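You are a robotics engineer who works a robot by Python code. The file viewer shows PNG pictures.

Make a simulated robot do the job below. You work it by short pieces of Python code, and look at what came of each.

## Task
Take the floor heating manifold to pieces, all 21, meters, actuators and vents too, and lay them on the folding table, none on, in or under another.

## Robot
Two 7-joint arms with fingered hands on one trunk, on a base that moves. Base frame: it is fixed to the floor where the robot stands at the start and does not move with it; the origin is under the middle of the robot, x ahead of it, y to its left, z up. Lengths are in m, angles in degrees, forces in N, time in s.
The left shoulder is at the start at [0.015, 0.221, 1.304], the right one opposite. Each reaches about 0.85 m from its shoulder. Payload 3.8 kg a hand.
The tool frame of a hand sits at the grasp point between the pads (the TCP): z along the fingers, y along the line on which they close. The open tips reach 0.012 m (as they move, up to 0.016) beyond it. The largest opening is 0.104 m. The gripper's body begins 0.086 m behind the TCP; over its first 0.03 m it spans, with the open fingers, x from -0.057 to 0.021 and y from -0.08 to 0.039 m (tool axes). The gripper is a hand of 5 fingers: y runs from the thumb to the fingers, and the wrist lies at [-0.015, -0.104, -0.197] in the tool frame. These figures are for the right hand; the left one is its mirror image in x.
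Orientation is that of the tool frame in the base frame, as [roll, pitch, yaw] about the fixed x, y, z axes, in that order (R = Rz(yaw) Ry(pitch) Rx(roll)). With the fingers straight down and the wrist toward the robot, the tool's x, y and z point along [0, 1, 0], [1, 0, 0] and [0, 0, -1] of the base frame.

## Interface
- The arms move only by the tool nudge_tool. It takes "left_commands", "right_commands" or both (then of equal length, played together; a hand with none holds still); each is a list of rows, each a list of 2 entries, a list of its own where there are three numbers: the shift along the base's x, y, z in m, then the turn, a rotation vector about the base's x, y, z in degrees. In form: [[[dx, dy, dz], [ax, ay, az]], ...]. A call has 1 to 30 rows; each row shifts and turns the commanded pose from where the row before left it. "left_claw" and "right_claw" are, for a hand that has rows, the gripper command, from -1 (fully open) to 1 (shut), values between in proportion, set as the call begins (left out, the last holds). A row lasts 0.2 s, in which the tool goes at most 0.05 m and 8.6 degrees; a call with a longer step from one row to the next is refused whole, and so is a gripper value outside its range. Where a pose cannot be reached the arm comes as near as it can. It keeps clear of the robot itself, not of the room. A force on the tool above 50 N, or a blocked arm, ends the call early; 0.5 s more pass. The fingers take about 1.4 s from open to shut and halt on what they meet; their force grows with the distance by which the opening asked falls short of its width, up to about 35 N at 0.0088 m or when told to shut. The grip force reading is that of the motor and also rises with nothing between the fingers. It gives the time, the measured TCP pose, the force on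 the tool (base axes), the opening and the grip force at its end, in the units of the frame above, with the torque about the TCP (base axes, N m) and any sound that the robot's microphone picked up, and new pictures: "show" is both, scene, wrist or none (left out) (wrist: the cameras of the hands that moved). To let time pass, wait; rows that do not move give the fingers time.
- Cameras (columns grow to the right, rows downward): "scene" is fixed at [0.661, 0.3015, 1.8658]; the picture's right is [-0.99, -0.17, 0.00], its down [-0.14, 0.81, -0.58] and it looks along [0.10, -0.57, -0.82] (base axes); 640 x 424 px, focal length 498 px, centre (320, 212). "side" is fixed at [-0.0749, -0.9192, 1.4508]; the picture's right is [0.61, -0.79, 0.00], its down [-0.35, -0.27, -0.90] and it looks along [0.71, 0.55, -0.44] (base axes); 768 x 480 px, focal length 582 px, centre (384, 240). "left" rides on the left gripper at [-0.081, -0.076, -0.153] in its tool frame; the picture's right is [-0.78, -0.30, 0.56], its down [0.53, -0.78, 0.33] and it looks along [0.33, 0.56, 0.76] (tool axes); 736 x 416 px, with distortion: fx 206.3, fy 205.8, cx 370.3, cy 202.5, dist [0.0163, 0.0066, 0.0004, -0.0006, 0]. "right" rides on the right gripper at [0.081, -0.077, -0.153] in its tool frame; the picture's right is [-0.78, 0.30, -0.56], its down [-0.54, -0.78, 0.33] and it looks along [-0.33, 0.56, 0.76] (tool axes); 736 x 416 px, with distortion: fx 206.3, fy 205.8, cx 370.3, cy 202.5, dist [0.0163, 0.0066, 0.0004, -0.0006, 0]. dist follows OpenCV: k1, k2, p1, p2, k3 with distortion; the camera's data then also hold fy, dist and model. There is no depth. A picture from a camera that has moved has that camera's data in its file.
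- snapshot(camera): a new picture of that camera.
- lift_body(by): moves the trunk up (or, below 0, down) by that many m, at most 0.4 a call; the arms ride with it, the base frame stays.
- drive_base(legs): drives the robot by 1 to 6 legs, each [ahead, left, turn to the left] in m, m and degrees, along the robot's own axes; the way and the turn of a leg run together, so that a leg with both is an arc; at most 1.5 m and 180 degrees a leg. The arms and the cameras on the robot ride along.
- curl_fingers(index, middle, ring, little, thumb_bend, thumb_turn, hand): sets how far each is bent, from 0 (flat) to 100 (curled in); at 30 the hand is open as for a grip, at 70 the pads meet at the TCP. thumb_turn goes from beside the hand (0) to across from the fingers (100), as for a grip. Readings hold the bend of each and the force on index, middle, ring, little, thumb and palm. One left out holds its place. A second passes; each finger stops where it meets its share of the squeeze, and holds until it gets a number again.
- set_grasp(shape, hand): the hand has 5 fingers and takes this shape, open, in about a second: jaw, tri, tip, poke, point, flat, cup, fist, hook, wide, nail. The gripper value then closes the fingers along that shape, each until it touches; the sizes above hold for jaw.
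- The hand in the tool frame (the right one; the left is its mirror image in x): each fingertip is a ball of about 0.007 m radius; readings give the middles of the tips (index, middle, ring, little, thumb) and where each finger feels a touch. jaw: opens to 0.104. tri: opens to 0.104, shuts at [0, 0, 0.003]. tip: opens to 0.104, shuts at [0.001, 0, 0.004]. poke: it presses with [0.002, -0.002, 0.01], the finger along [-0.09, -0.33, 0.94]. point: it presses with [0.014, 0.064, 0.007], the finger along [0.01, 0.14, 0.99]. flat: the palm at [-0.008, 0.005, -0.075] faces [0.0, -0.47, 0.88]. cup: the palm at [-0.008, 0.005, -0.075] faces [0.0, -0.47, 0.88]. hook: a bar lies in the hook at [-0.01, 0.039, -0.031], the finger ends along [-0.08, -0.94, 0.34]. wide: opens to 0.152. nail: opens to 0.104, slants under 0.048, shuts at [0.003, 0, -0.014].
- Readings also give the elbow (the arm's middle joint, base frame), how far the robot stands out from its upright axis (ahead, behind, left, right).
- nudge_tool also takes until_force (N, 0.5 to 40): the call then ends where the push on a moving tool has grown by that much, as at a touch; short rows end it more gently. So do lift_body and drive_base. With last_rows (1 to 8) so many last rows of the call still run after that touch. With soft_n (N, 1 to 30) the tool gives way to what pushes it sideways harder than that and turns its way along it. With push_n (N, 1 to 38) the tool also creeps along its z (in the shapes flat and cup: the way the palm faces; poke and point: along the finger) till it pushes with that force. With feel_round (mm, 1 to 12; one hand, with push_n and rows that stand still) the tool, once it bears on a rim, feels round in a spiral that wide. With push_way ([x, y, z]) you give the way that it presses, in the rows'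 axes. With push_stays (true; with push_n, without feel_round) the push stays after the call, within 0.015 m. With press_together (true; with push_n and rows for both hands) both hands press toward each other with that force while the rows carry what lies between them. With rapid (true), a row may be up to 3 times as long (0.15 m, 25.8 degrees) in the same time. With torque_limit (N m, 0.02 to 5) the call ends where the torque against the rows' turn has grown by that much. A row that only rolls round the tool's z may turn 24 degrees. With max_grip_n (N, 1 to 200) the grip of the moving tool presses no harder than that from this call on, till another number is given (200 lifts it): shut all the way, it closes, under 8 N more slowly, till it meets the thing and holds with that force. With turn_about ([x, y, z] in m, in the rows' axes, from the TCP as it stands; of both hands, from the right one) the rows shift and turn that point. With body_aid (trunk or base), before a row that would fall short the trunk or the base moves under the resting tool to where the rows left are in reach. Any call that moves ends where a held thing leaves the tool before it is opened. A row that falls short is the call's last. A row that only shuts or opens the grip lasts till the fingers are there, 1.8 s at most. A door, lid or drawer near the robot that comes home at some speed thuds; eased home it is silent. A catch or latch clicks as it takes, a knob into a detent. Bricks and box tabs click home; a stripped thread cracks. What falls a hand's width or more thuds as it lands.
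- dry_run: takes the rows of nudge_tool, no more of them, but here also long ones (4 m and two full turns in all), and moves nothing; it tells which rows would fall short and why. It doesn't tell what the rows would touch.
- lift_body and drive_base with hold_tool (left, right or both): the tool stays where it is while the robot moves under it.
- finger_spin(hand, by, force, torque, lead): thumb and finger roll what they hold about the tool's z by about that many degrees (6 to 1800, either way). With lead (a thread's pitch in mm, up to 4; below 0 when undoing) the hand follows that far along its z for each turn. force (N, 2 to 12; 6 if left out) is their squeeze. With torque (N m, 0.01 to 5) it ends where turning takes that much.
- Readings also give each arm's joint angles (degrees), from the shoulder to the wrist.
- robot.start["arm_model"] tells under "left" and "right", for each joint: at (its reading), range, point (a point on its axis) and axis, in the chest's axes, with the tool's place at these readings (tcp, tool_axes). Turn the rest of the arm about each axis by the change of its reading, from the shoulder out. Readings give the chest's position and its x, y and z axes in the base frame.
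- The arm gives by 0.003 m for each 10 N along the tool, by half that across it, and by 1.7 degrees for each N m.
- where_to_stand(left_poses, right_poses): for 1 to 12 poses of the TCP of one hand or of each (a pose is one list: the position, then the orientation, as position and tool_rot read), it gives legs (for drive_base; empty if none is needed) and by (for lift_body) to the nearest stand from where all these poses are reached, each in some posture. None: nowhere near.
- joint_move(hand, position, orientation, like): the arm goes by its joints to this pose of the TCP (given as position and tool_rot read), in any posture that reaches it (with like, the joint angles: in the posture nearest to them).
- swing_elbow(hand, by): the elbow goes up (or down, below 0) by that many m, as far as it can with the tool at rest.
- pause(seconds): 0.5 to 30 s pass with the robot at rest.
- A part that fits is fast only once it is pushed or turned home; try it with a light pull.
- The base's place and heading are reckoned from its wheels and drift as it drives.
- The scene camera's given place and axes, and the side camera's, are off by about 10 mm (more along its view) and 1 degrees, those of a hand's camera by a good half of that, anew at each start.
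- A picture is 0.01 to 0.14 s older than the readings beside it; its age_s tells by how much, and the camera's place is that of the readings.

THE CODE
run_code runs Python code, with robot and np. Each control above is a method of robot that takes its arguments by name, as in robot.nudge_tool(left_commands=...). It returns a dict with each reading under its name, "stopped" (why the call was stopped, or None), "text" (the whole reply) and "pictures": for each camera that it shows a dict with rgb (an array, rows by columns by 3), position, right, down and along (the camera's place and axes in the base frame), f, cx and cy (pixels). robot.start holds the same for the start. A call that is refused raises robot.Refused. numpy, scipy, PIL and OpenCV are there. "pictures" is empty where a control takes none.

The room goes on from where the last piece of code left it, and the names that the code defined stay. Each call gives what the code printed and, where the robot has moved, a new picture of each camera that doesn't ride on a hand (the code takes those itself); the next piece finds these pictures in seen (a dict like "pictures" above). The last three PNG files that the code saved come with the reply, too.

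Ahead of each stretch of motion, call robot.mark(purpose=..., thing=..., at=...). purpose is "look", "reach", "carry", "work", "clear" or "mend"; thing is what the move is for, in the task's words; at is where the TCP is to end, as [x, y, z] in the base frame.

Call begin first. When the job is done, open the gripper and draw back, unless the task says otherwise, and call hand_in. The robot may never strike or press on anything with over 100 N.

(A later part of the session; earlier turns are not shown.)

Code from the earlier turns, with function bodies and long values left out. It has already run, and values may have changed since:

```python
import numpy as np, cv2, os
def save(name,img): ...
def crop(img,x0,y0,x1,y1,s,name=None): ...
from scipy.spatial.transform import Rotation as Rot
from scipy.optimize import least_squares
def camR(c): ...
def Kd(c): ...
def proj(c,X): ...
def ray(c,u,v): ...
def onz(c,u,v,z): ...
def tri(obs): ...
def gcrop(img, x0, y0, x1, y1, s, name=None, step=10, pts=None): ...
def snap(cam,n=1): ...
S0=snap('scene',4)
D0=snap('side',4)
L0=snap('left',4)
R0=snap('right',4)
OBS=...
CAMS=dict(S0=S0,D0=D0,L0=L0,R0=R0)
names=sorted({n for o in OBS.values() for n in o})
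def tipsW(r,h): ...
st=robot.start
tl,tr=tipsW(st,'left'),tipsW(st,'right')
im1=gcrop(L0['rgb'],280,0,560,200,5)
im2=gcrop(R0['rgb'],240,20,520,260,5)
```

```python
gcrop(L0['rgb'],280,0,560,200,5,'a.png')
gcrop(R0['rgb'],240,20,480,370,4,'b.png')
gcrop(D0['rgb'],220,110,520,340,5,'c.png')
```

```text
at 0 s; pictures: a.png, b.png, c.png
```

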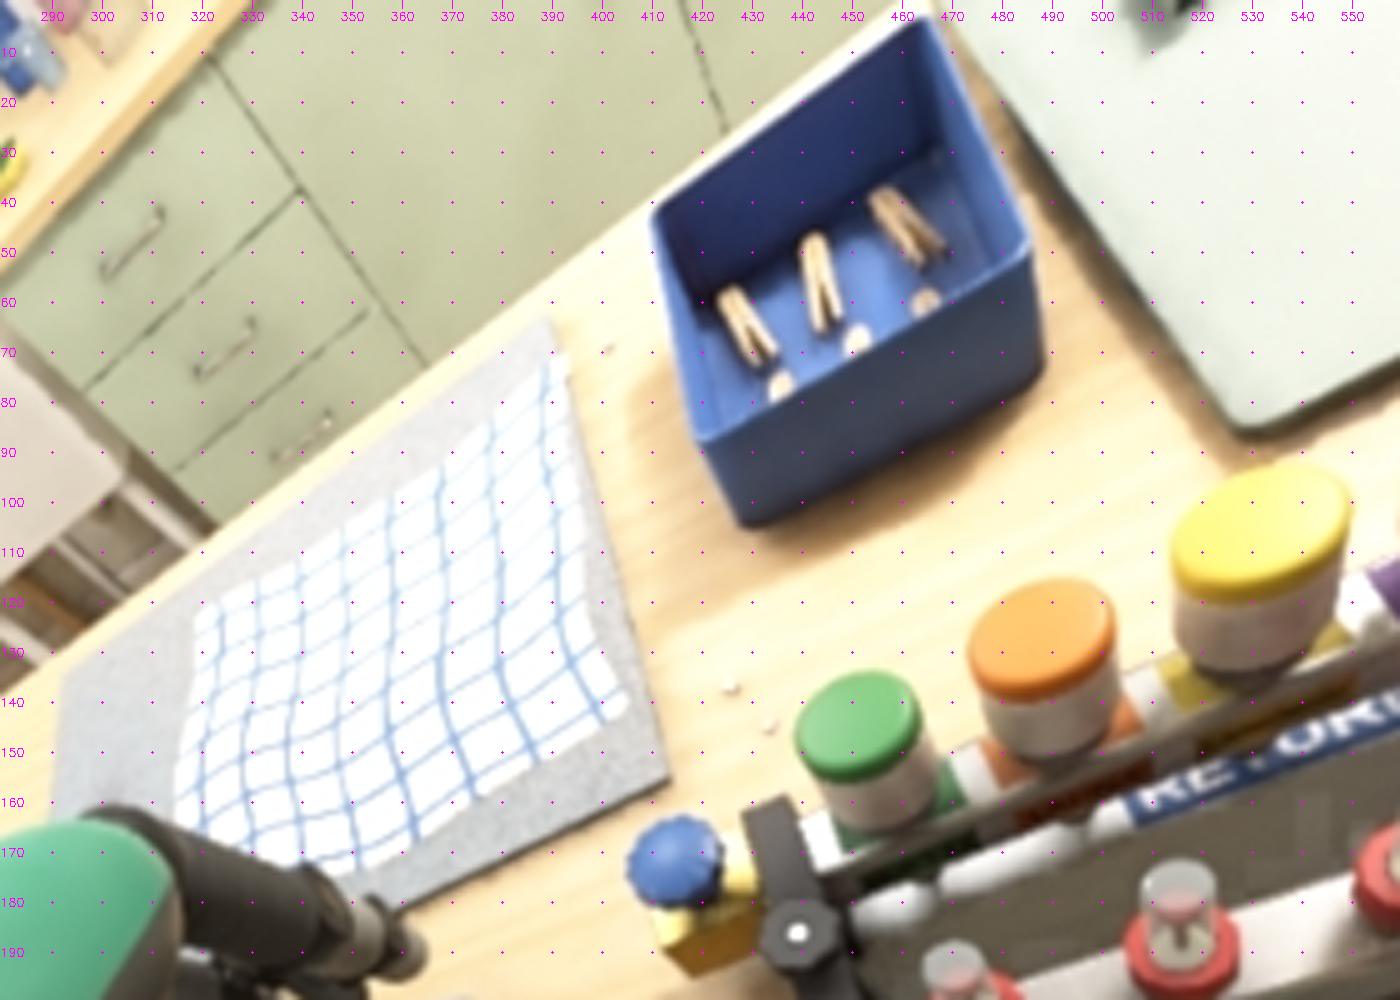

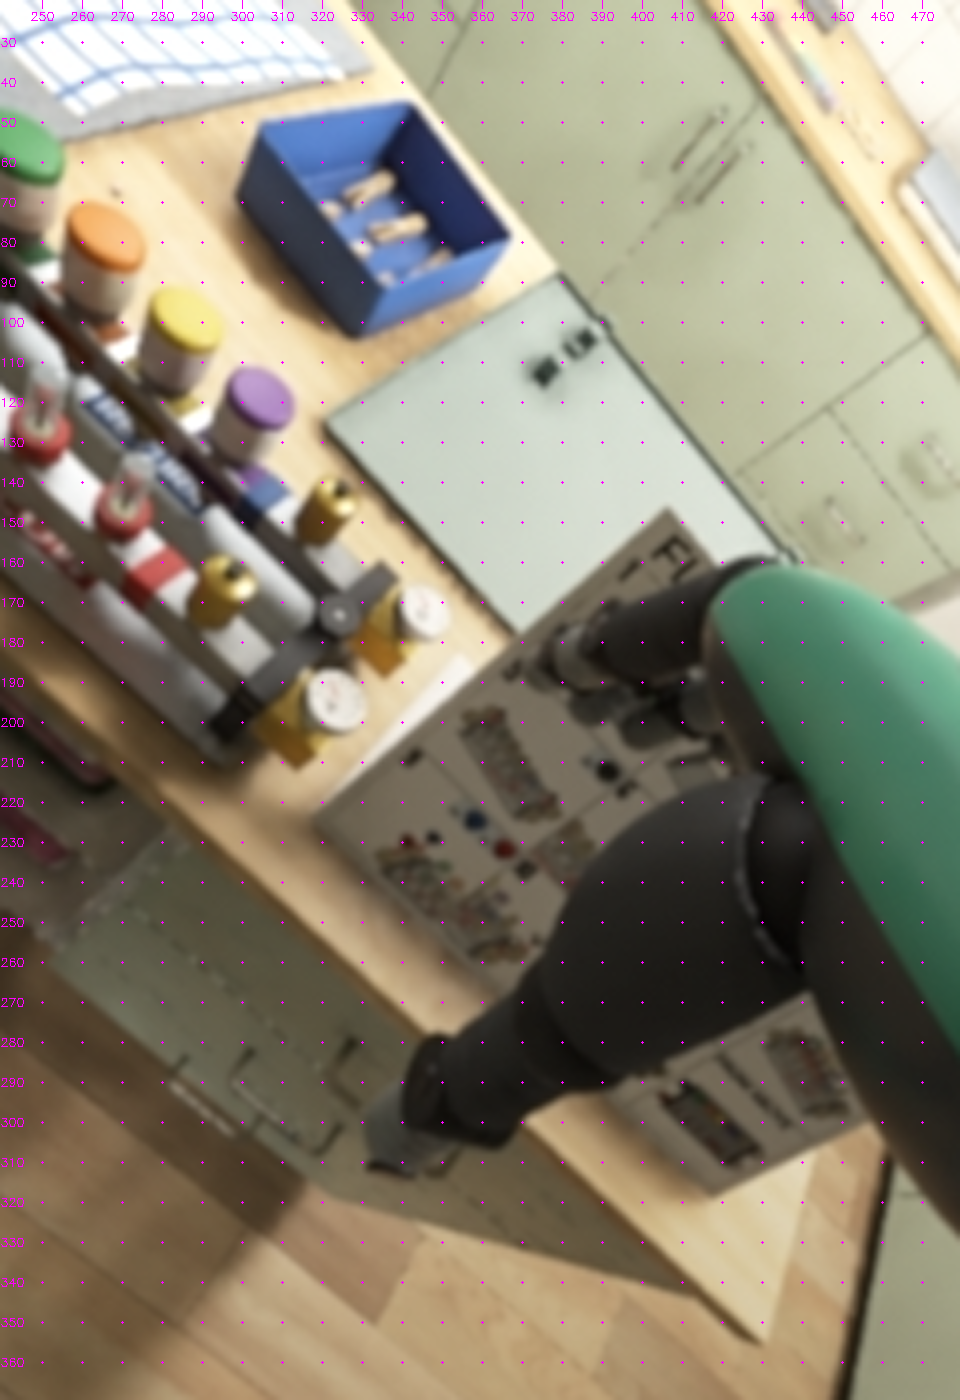

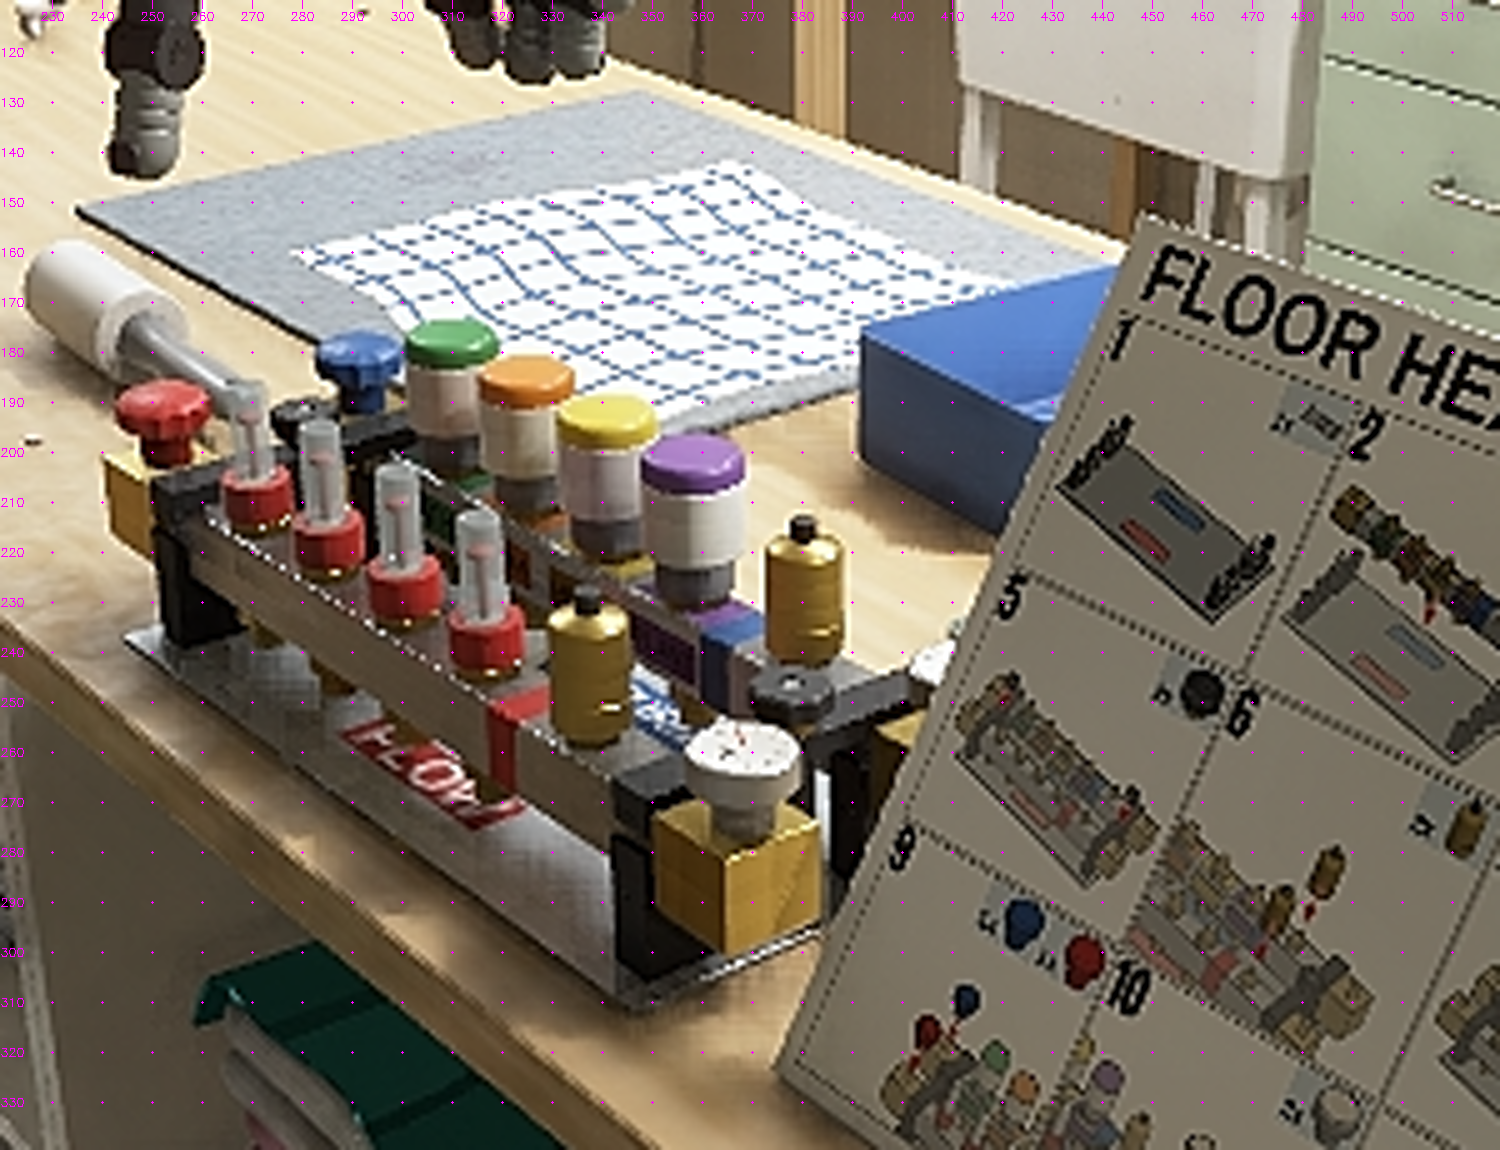

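```python
OBS['S0'].update(mNR=(246,340.3),mFR=(76,264.5),cl=(218.5,333),k1=(239,315.3),k2=(256.7,316.3),k3=(111.5,265.5),bNL=(202.7,270.3),bNR=(240.7,219.5),bFR=(170,186.5),bFL=(128,232.5),sTL=(373,102.7),sBR=(466,94),tNR=(490.3,77.3),pap=(347,179))
OBS['L0'].update(mNR=(413.5,155),mFR=(389,62.3),cl=(405,141),k1=(425.5,137),k2=(433.3,144.6),k3=(401,69.3),bNL=(420,87.3),bNR=(485.5,48.5),bFR=(464.5,3),bFL=(410.3,42),mFL=(292,134),k4=(357.7,241.5))
OBS['R0'].update(mFR=(333,36.3),cl=(260,48.5),k1=(268.3,67.3),bNL=(304.7,50.5),bNR=(334.5,92),bFR=(367,78.5),bFL=(342,45.3),sTL=(406.3,146.5),sBL=(317.5,224.5),sBR=(417,318.5),tNR=(430.7,354.3),pap=(354.5,183))
OBS['D0'].update(bNL=(392,175.5),sTL=(448.3,152),sBL=(375,324.5),mFL=(347.5,127.5),k4=(226,198))
KNOWN=[('S0',tr[0],(498.7,108.3)),('S0',tr[4],(568.8,113.5)),
('D0',tr[0],(314.3,118.5)),('D0',tr[1],(325.3,121.3)),('D0',tr[2],(335,120.3)),('D0',tr[3],(341.8,107.3)),('D0',tr[4],(248.7,139)),('D0',tl[0],(231.5,106.8)),('D0',tl[1],(226,106.5)),('D0',tl[2],(220.3,102.8)),
('L0',tl[0],(359.5,190.3)),('L0',tl[1],(347.5,198.3)),('L0',tl[2],(333.3,204.5)),('L0',tl[4],(395,312.5)),
('R0',tr[0],(376.3,187.3)),('R0',tr[1],(388,194.8)),('R0',tr[2],(401,201)),('R0',tr[4],(340,305))]
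KIND=dict(S0='scene',D0='side',L0='left',R0='right')
def corr(c,p):
    # p: 3 shift (cam axes), 3 rot (cam axes)
    M=camR(c); M2=Rot.from_rotvec(p[3:6]).as_matrix()@M
    d=dict(c); d['position']=np.array(c['position'])+M.T@p[:3]; d['right'],d['down'],d['along']=M2
    return d
KN=['scene','side','left','right']
SAMEZ=[['ag','ao','ay','ap'],['m1','m2','m3','m4'],['c2','c3','c4'],['nL','nR'],['Tf','Tr'],['vf','vr'],['wr','wb'],['pNL','pNR'],['bNL','bNR','bFL','bFR'],['mNR','mFR','mFL'],['k1','k2','k3','k4','tNR','pap']]
def bundle():
    global CORR,PT
    names=sorted({n for o in OBS.values() for n in o if sum(n in oo for oo in OBS.values())>1})
    X0=np.array([tri([(CAMS[k],o[n]) for k,o in OBS.items() if n in o])[0] for n in names])
    def res(x,show=False):
        cp={k:x[6*i:6*i+6] for i,k in enumerate(KN)}; X=dict(zip(names,x[24:].reshape(-1,3))); r=[]
        cc={k:corr(CAMS[k],cp[KIND[k]]) for k in CAMS}
        for k,o in OBS.items():
            ns=[n for n in o if n in X]
            e=proj(cc[k],[X[n] for n in ns])-np.array([o[n] for n in ns]); r+=list(e.ravel()/0.5)
            if show: print(k,np.sqrt((e**2).mean()).round(2),[(n,ee.round(1).tolist()) for n,ee in zip(ns,e) if np.abs(ee).max()>1.0])
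        for k,Xk,uv in KNOWN:
            e=proj(cc[k],Xk)[0]-uv; r+=list(e/1.0)
            if show: print(k,e.round(1),end=';')
        for k in KN:
            s=(1 if k in('scene','side') else .6)
            r+=list(cp[k][:3]/(np.array([.006,.006,.012])*s))+list(cp[k][3:]/np.radians(.7*s))
        for g in SAMEZ:
            z=np.array([X[n][2] for n in g if n in X]); r+=list((z-z.mean())/0.0007)
        return np.array(r)
    s=least_squares(res,np.r_[np.zeros(24),X0.ravel()],loss='soft_l1',x_scale=0.01)
    res(s.x,True)
    CORR={k:s.x[6*i:6*i+6] for i,k in enumerate(KN)}; PT=dict(zip(names,s.x[24:].reshape(-1,3)))
    print()
    for k in KN: print(k,(CORR[k][:3]*1000).round(1),np.degrees(CORR[k][3:]).round(2))
    for n in names: print(n,PT[n].round(4))
bundle()
```

```text
S0 0.27 []
D0 0.23 []
L0 0.27 []
R0 0.39 [('bNR', [1.3, -0.9])]
S0 [0.8 0. ];S0 [ 0.4 -0.1];D0 [0.7 0.3];D0 [-0.1 -0.7];D0 [ 0.5 -0.4];D0 [0.3 0.2];D0 [-0.2  0.1];D0 [-1.   0.1];D0 [-0.2 -0.1];D0 [-0.3 -0.5];L0 [-0.5 -0.1];L0 [0.4 0. ];L0 [-0.3  0.3];L0 [ 0.2 -0.6];R0 [-0.7  0.3];R0 [-0.5  0.6];R0 [0.7 2.4];R0 [-0.1 -2. ];
scene [-6.7 -0.6 12.5] [0.33 0.05 0.2 ]
side [ 2.  -0.2  8.8] [0.03 0.13 0.06]
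left [-0.1  1.2 -0.1] [-0.26  0.03 -0.19]
right [ 3.3  4.2 -4.1] [ 0.24 -0.44  0.4 ]
Tf [ 0.5792 -0.3846  0.9983]
Tr [ 0.6716 -0.407   0.998 ]
ag [ 0.7442 -0.095   1.0268]
ao [ 0.7309 -0.1491  1.0265]
ap [ 0.7061 -0.2582  1.0272]
ay [ 0.7187 -0.2034  1.0267]
bFL [ 1.1604 -0.1898  0.9703]
bFR [ 1.1151 -0.323   0.9702]
bNL [ 0.9798 -0.1315  0.9703]
bNR [ 0.936  -0.2657  0.97  ]
c2 [ 0.6378 -0.1266  0.9909]
c3 [ 0.6257 -0.1807  0.9909]
c4 [ 0.6128 -0.2338  0.9908]
cl [ 0.9279 -0.0321  0.9095]
k1 [ 0.8993 -0.0781  0.903 ]
k2 [ 0.8635 -0.0816  0.9032]
k3 [ 1.2007 -0.1415  0.9031]
k4 [0.749  0.2051 0.903 ]
m1 [ 0.6507 -0.0731  1.0282]
m2 [ 0.6386 -0.1272  1.0286]
m3 [ 0.6261 -0.1815  1.0284]
m4 [ 0.6128 -0.2355  1.028 ]
mFL [1.3988 0.3711 0.909 ]
mFR [ 1.2734 -0.1278  0.9089]
mNR [ 0.8706 -0.0282  0.9088]
nL [ 0.7076 -0.042   0.9927]
nR [ 0.6332 -0.3622  0.9928]
pNL [ 0.6296 -0.0046  0.9043]
pNR [ 0.5488 -0.3606  0.9039]
pap [ 0.732  -0.4674  0.903 ]
sBL [ 0.5461 -0.4246  0.9047]
sBR [ 0.4479 -0.8211  0.9064]
sTL [ 0.6902 -0.4587  1.1645]
tNR [ 0.3788 -0.9035  0.9031]
vf [ 0.5981 -0.3004  1.023 ]
vr [ 0.6907 -0.3222  1.023 ]
wb [ 0.7616 -0.0195  0.9993]
wr [0.6691 0.002  0.9995]
at 0 s; pictures: none, as the robot has not moved
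```

```python
def C(c,kind): return corr(c,CORR[kind])
ZT=0.903
O=(PT['nL']+PT['nR'])/2; O[2]=0
U=PT['nL']-PT['nR']; U[2]=0; U/=np.linalg.norm(U); V=np.array([U[1],-U[0],0])
print(O,U,V,np.degrees(np.arctan2(V[1],V[0])))
def W(u,v,z): return O+u*U+v*V+np.array([0,0,z])
def UV(X): X=np.array(X)-O; return np.array([X@U,X@V,X[2]])
for n,X in PT.items(): print(n,UV(X).round(4))
def ortho(c,z,u0,u1,v0,v1,res=0.001,name=None,step=0.1):
    us=np.arange(u1,u0,-res); vs=np.arange(v1,v0,-res)
    uu,vv=np.meshgrid(us,vs); X=O+uu.reshape(-1,1)*U+vv.reshape(-1,1)*V+np.array([0,0,z])
    p=proj(c,X); dep=(X-c['position'])@camR(c)[2]; p[dep<0.02]=-100
    im=cv2.remap(c['rgb'],p[:,0].reshape(uu.shape).astype(np.float32),p[:,1].reshape(uu.shape).astype(np.float32),cv2.INTER_CUBIC)
    for u in np.arange(np.ceil(u0/step)*step,u1,step):
        x=int(round((u1-u)/res)); cv2.putText(im,'%.2f'%u,(x-15,12),0,0.4,(255,0,255),1)
        for v in np.arange(np.ceil(v0/step)*step,v1,step):
            y=int(round((v1-v)/res)); cv2.drawMarker(im,(x,y),(255,0,255),cv2.MARKER_CROSS,6,1)
    for v in np.arange(np.ceil(v0/step)*step,v1,step):
        cv2.putText(im,'%.2f'%v,(0,int((v1-v)/res)+4),0,0.4,(255,0,255),1)
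    if name: save(name,im)
    return im
ortho(C(S0,'scene'),ZT,-0.85,0.65,-0.25,0.7,name='a.png')
ortho(C(L0,'left'),ZT,-0.3,1.2,-0.25,0.7,name='b.png')
ortho(C(D0,'side'),ZT,-0.1,1.6,-0.25,0.7,name='c.png')
```

```text
[ 0.67040439 -0.20206881  0.        ] [0.22629555 0.97405869 0.        ] [ 0.97405869 -0.22629555  0.        ] -13.079073102946092
Tf [-0.1985 -0.0475  0.9983]
Tr [-0.1994  0.0476  0.998 ]
ag [0.121  0.0476 1.0268]
ao [0.0653 0.047  1.0265]
ap [-0.0466  0.0475  1.0272]
ay [0.0096 0.0474 1.0267]
bFL [0.1228 0.4745 0.9703]
bFR [-0.0172  0.4606  0.9702]
bNL [0.1387 0.2854 0.9703]
bNR [-0.0019  0.2731  0.97  ]
c2 [ 0.0662 -0.0488  0.9909]
c3 [ 0.0107 -0.0484  0.9909]
c4 [-0.0439 -0.0489  0.9908]
cl [0.2238 0.2123 0.9095]
k1 [0.1726 0.1949 0.903 ]
k2 [0.161  0.1608 0.9032]
k3 [0.179  0.5028 0.9031]
k4 [ 0.4144 -0.0156  0.903 ]
m1 [ 0.1211 -0.0484  1.0282]
m2 [ 0.0657 -0.0479  1.0286]
m3 [ 0.01   -0.0479  1.0284]
m4 [-0.0456 -0.0486  1.028 ]
mFL [0.7231 0.5798 0.909 ]
mFR [0.2088 0.5706 0.9089]
mNR [0.2146 0.1557 0.9088]
nL [ 0.1644 -0.      0.9927]
nR [-0.1644 -0.      0.9928]
pNL [ 0.1831 -0.0844  0.9043]
pNR [-0.1819 -0.0826  0.9039]
pap [-0.2445  0.12    0.903 ]
sBL [-0.2449 -0.0707  0.9047]
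sBR [-0.6533 -0.0767  0.9064]
sTL [-0.2455  0.0773  1.1645]
tNR [-0.7493 -0.1253  0.9031]
vf [-0.1122 -0.0482  1.023 ]
vr [-0.1124  0.047   1.023 ]
wb [0.1984 0.0476 0.9993]
wr [ 0.1985 -0.0475  0.9995]
at 0 s; pictures: a.png, b.png, c.png
```

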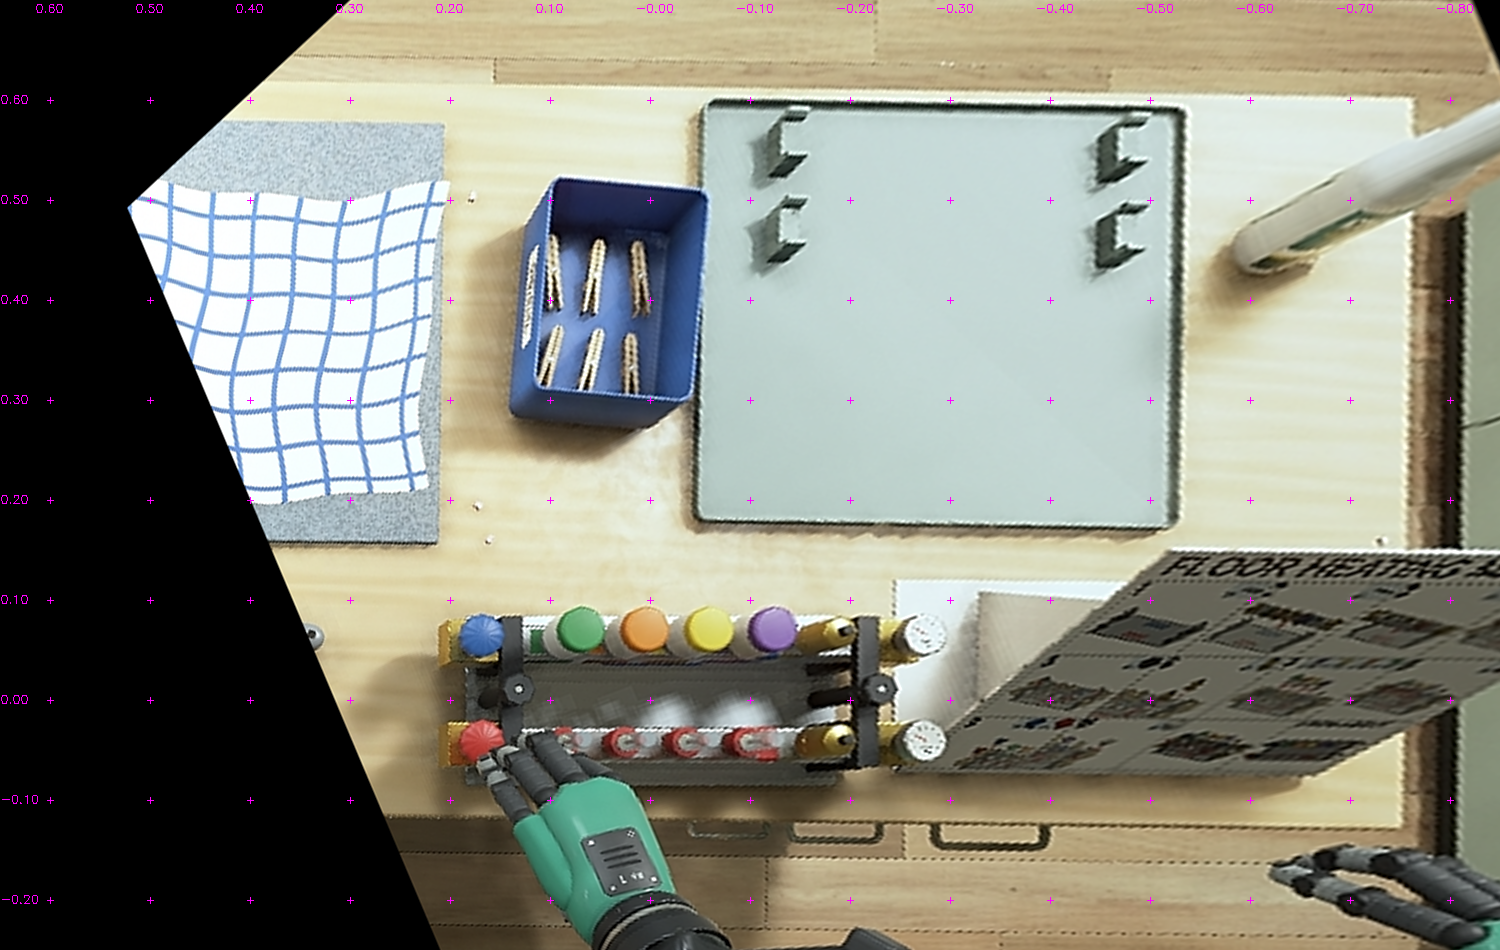

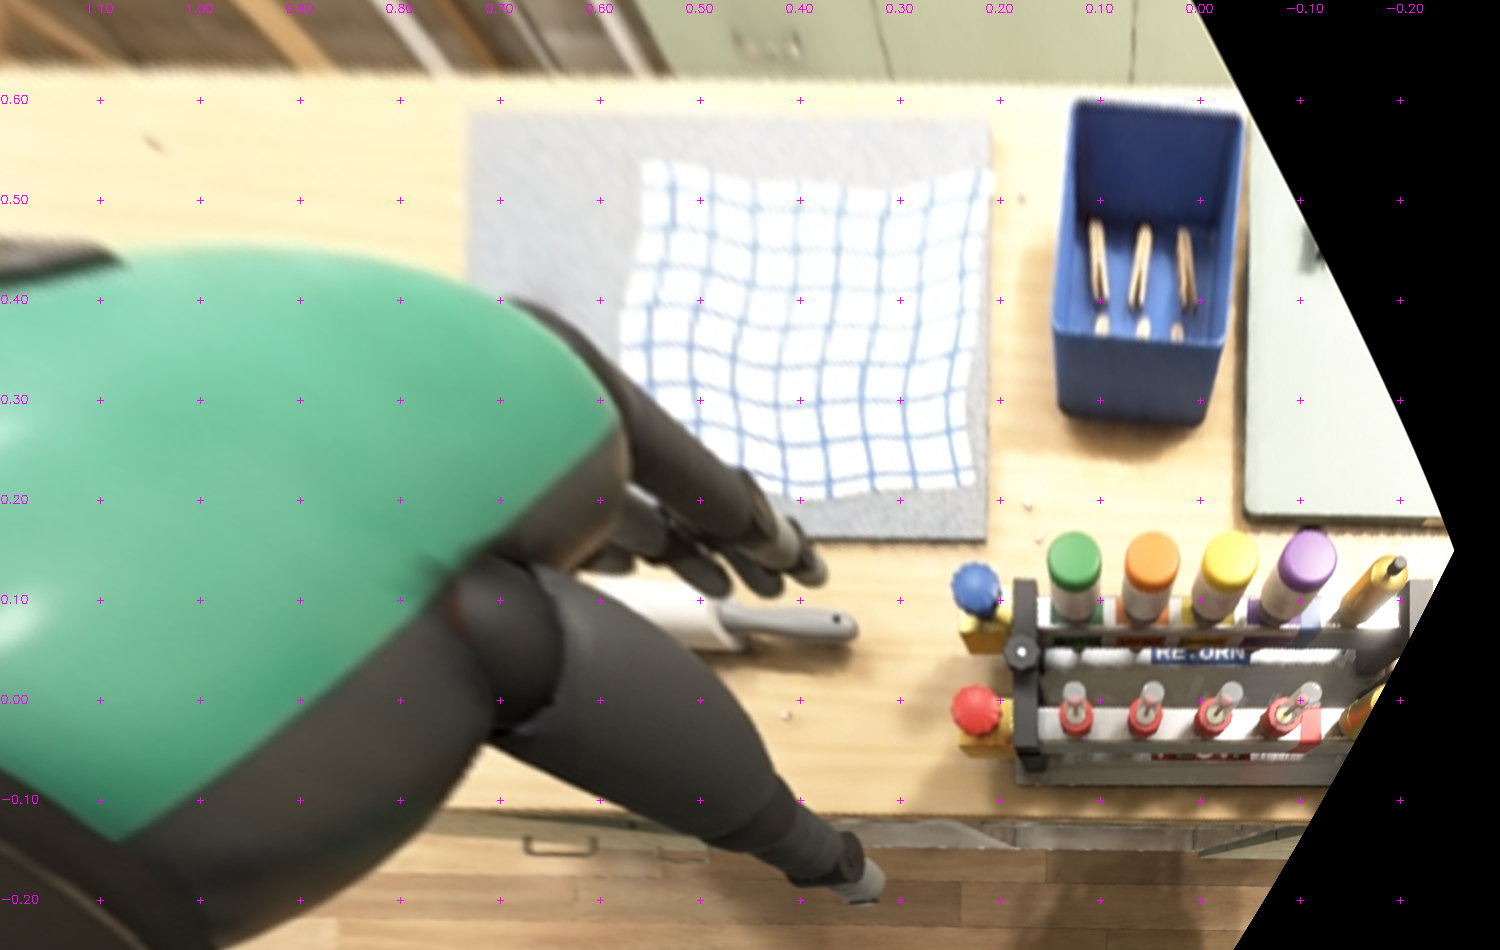

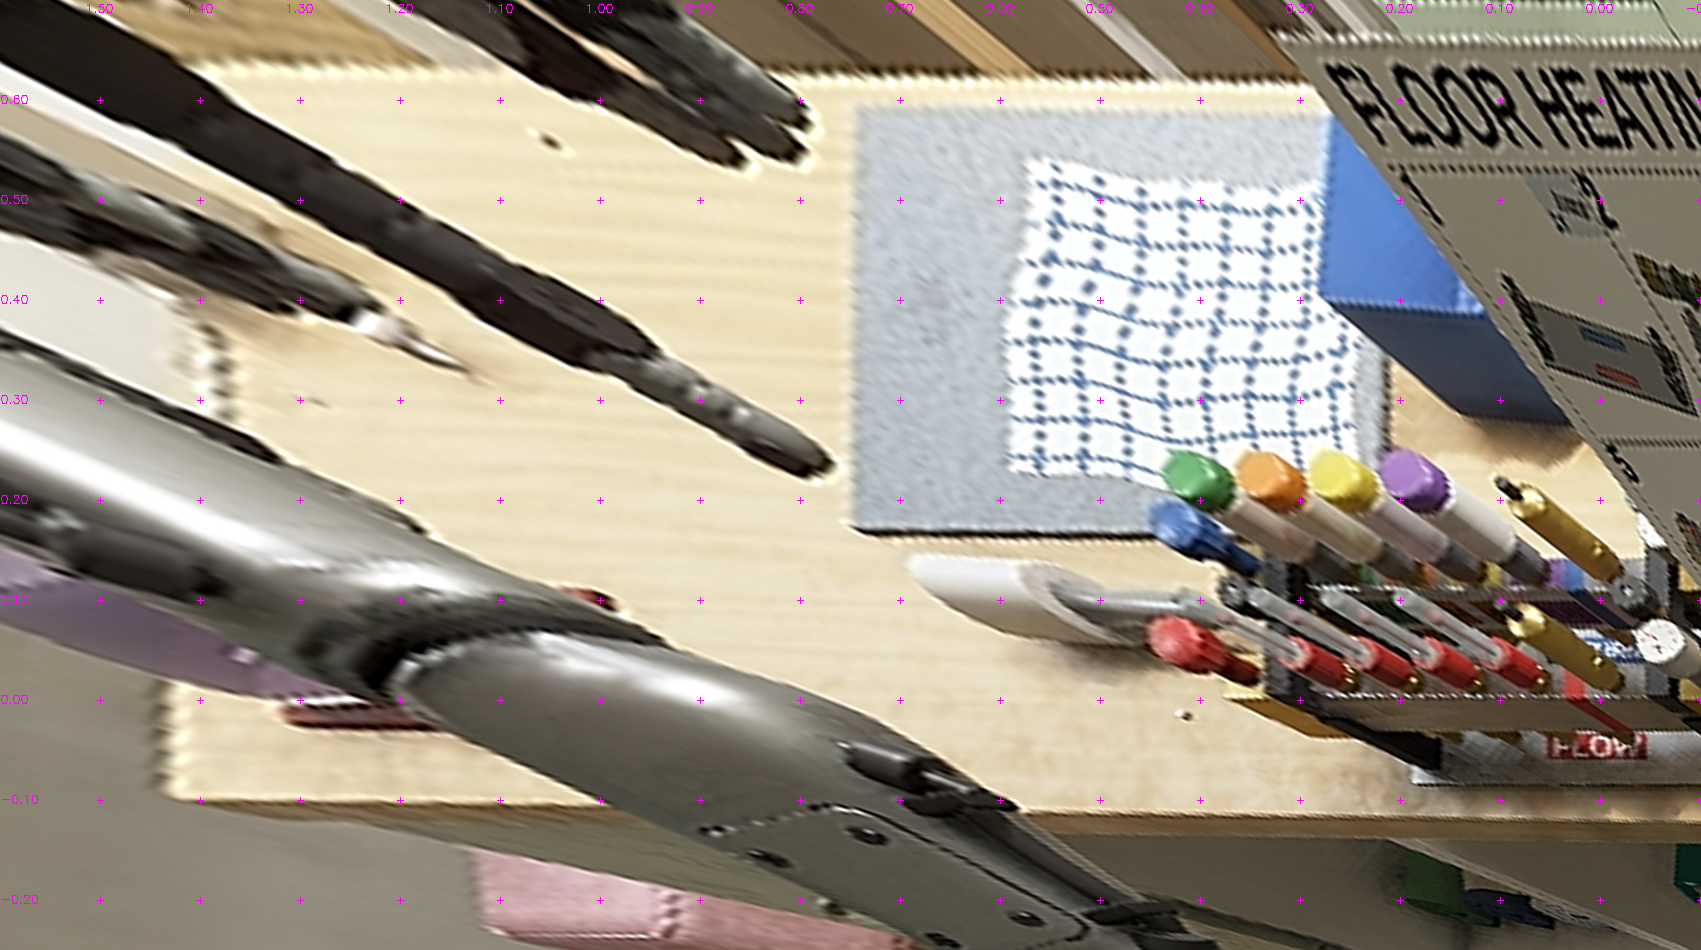

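```python
D16=snap('side',12)
src=np.float32([[448.3,152],[723,247.5],[600,493],[375,324.5]])
# bottom right by projection
print(proj(C(D0,'side'),PT['sBR']))
src[2]=proj(C(D0,'side'),PT['sBR'])[0]
dst=np.float32([[0,0],[2460,0],[2460,1800],[0,1800]])
H=cv2.getPerspectiveTransform(src,dst)
im=cv2.warpPerspective(D16['rgb'],H,(2460,1800),flags=cv2.INTER_LANCZOS4).astype(float)
im=np.clip(im/im[900:1700,1300:1800].reshape(-1,3).max(0)*255*1.05,0,255).astype(np.uint8)
save('a.png',im[150:1250,0:1260]); save('b.png',im[150:1250,1200:]); save('c.png',cv2.resize(im[1150:,:],None,fx=0.75,fy=0.75))
```

```text
[[596.30603451 485.76233651]]
at 0 s; pictures: a.png, b.png, c.png
```

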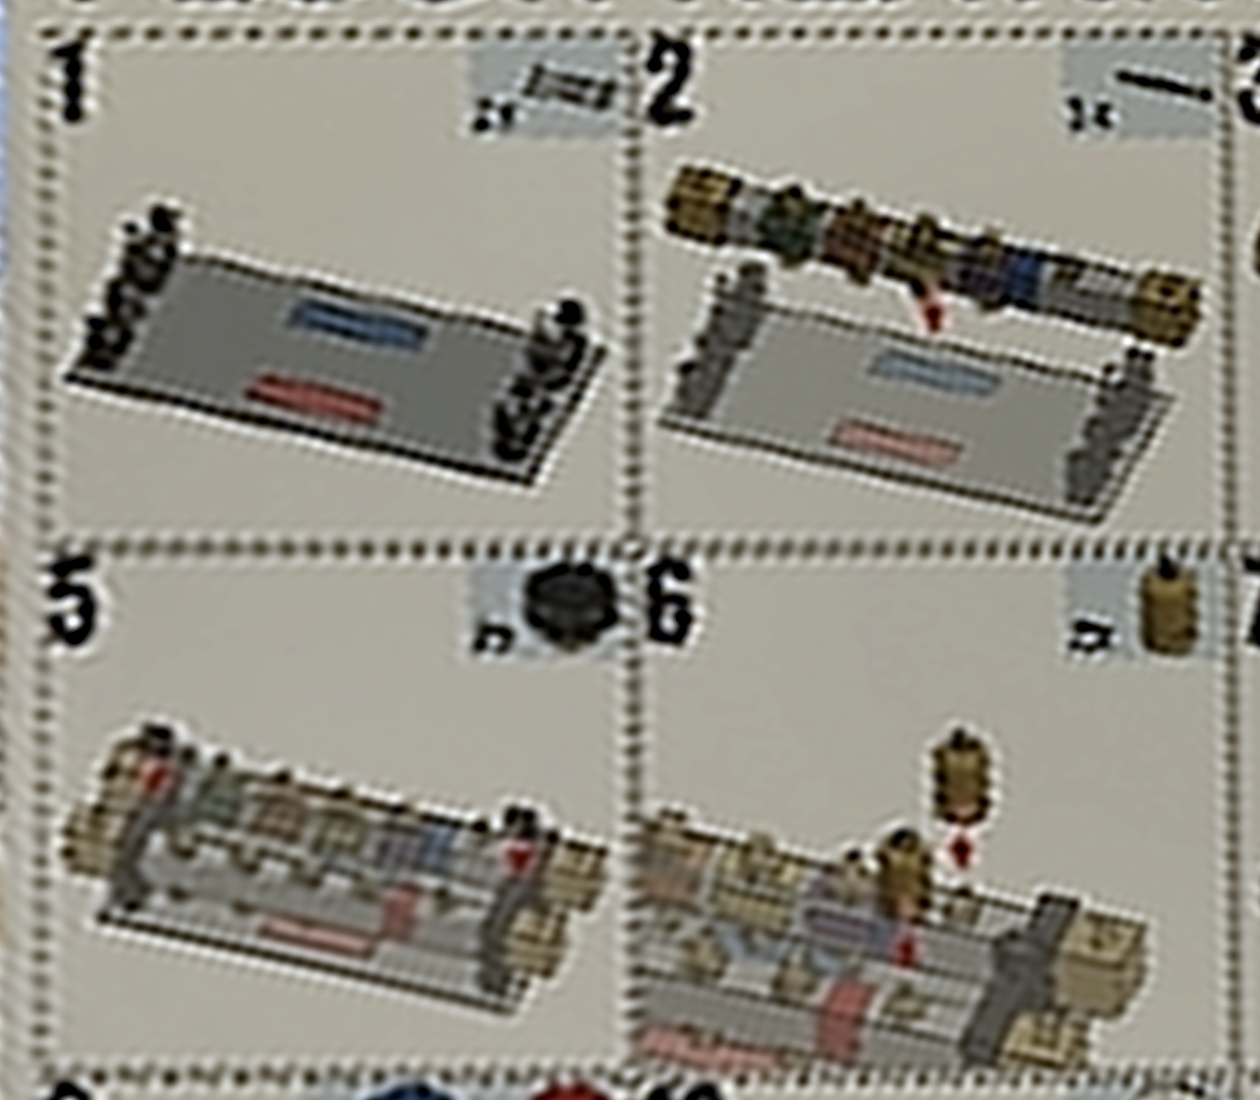

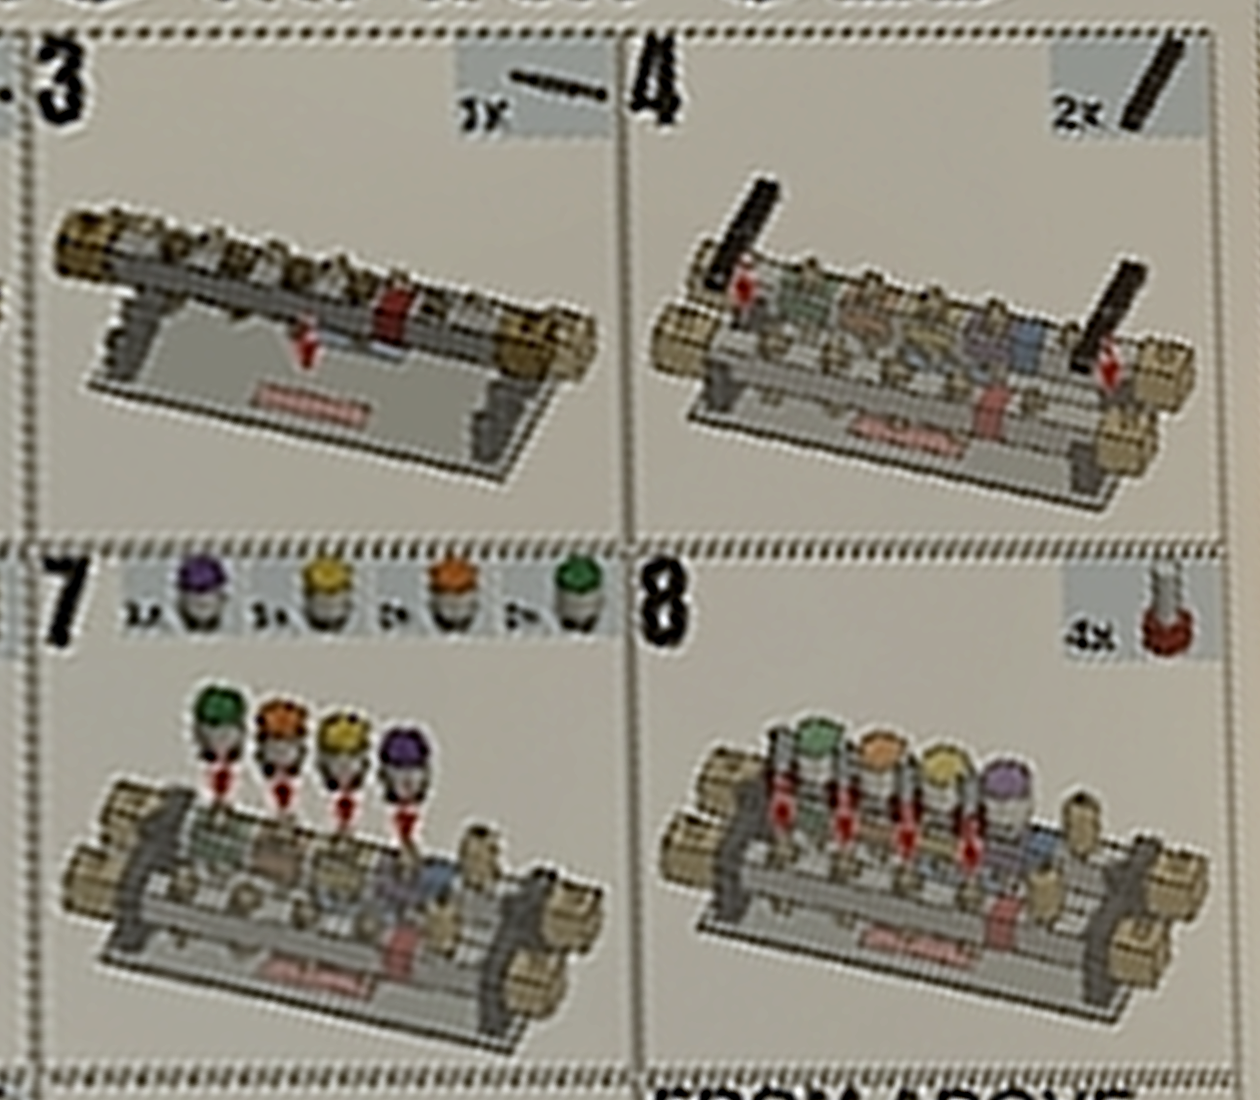

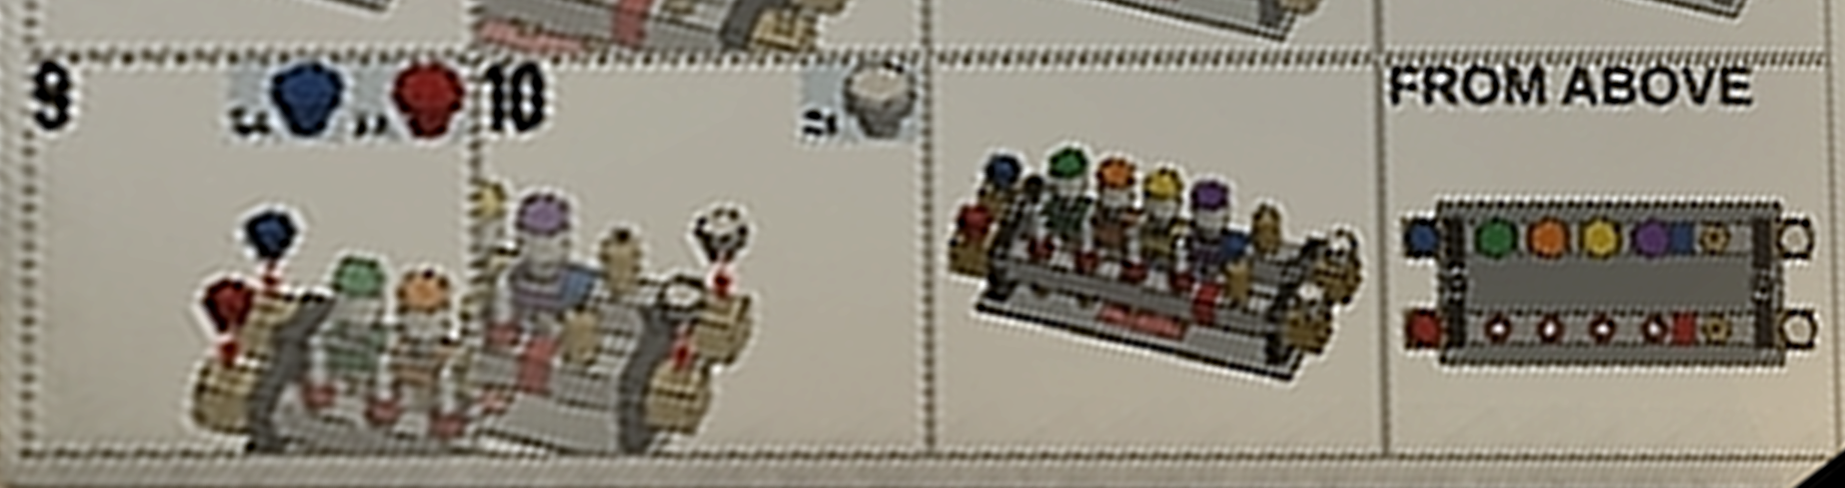

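```python
def circ(u,v,z,r,n=40): return [W(u+r*np.cos(a),v+r*np.sin(a),z) for a in np.linspace(0,2*np.pi,n)]
def box(u0,u1,v0,v1,z0,z1):
    a=[(u0,v0),(u1,v0),(u1,v1),(u0,v1),(u0,v0)]
    return [[W(u,v,z) for u,v in a] for z in (z0,z1)]+[[W(u,v,z0),W(u,v,z1)] for u,v in a[:4]]
def overlay(c,lines,x0,y0,x1,y1,s,name=None,col=(0,255,255)):
    x0=max(0,int(x0));y0=max(0,int(y0))
    im=gcrop(c['rgb'],x0,y0,x1,y1,s,step=20)
    for l in lines:
        l=np.array(l)
        if ((l-c['position'])@camR(c)[2]).min()<0.02: continue
        if len(l)<8: l=np.vstack([np.linspace(a,b,8) for a,b in zip(l[:-1],l[1:])])
        p=(proj(c,l)-[x0-.5,y0-.5])*s
        if np.abs(p).max()>1e5: continue
        cv2.polylines(im,[np.round(p*8).astype(np.int32)],False,col,1,cv2.LINE_AA,3)
    if name: save(name,im)
    return im
PU=dict(wr=(0.1985,-0.0475),wb=(0.1985,0.0475),Tf=(-0.1988,-0.0475),Tr=(-0.1988,0.0475),vf=(-0.1123,-0.0478),vr=(-0.1123,0.0473),nL=(0.1644,0),nR=(-0.1644,0),
 m1=(0.121,-0.048),m2=(0.0655,-0.048),m3=(0.01,-0.048),m4=(-0.0457,-0.048),ag=(0.121,0.0475),ao=(0.0655,0.0475),ay=(0.01,0.0475),ap=(-0.0462,0.0475))
def model(skip=()):
    Ls=[]
    for n,(u,v) in PU.items():
        if n in skip: continue
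        pr={'w':[(0.995,.02),(0.987,.02),(0.971,.011)],'T':[(0.998,.019),(0.987,.019),(0.971,.011)],'v':[(1.012,.014),(0.972,.014)],'n':[(0.992,.0145),(0.986,.0145)],'m':[(1.028,.008),(0.991,.014),(0.974,.014)],'a':[(1.025,.02),(0.987,.02),(0.972,.015)]}[n[0]]
        Ls+=[circ(u,v,z,r) for z,r in pr]
    return Ls
def frame():
    Ls=[]
    for v in(-0.0475,0.0475):
        Ls+=box(-0.18,0.18,v-0.016,v+0.016,0.935,0.967)
        for s in(-1,1): Ls+=box(s*0.179,s*0.218,v-0.02,v+0.02,0.931,0.971)
    for s in(-1,1): Ls+=box(s*0.1644-0.01,s*0.1644+0.01,-0.07,0.07,0.967,0.978)
    Ls+=box(-0.1825,0.1825,-0.0835,0.0835,0.903,0.906)
    return Ls
overlay(C(D0,'side'),model()+frame(),235,165,410,320,8,'a.png')
overlay(C(S0,'scene'),model()+frame(),275,160,440,390,6,'b.png')
cl=C(L0,'left');cr=C(R0,'right');cs=C(S0,'scene')
for z in(0.1,0.2,0.3):
    print(z,[onz(cl,*p,z)[:2].round(3).tolist() for p in[(518,402),(580,388),(640,380),(700,398)]],[onz(cr,*p,z)[:2].round(3).tolist() for p in[(172,330),(100,290),(20,272)]],[onz(cs,*p,z)[:2].round(3).tolist() for p in[(495,385),(480,415)]])
print(robot.dry_run(left_commands=[[[0,0,-0.17],[0,0,0]],[[0.1,0.2,-0.08],[0,0,0]],[[0.1,0,0],[0,0,0]]])['text'])
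```

```text
0.1 [[0.204, 0.199], [0.211, -0.02], [0.207, -0.184], [0.159, -0.271]] [[0.165, -0.27], [0.225, 0.014], [0.219, 0.207]] [[0.154, -0.294], [0.206, -0.185]]
0.2 [[0.23, 0.179], [0.236, -0.023], [0.232, -0.174], [0.188, -0.253]] [[0.178, -0.274], [0.233, -0.011], [0.228, 0.167]] [[0.183, -0.26], [0.232, -0.158]]
0.3 [[0.255, 0.158], [0.261, -0.026], [0.258, -0.163], [0.217, -0.235]] [[0.191, -0.277], [0.241, -0.036], [0.236, 0.127]] [[0.212, -0.227], [0.259, -0.13]]
left hand would fall short: row 3 (row 3: the arm is stretched; short by 0.08 m and 0.0 degrees; the last pose is in reach with the trunk moved by -0.2 m; with body_aid the robot looks for a place from which the rows are in reach)
left fingertips at the last pose, as now bent (base frame): [[0.853, 0.222, 0.922], [0.854, 0.239, 0.921], [0.855, 0.256, 0.925], [0.852, 0.271, 0.944], [0.736, 0.228, 0.923]]
at 0 s; pictures: scene, side, a.png, b.png
```

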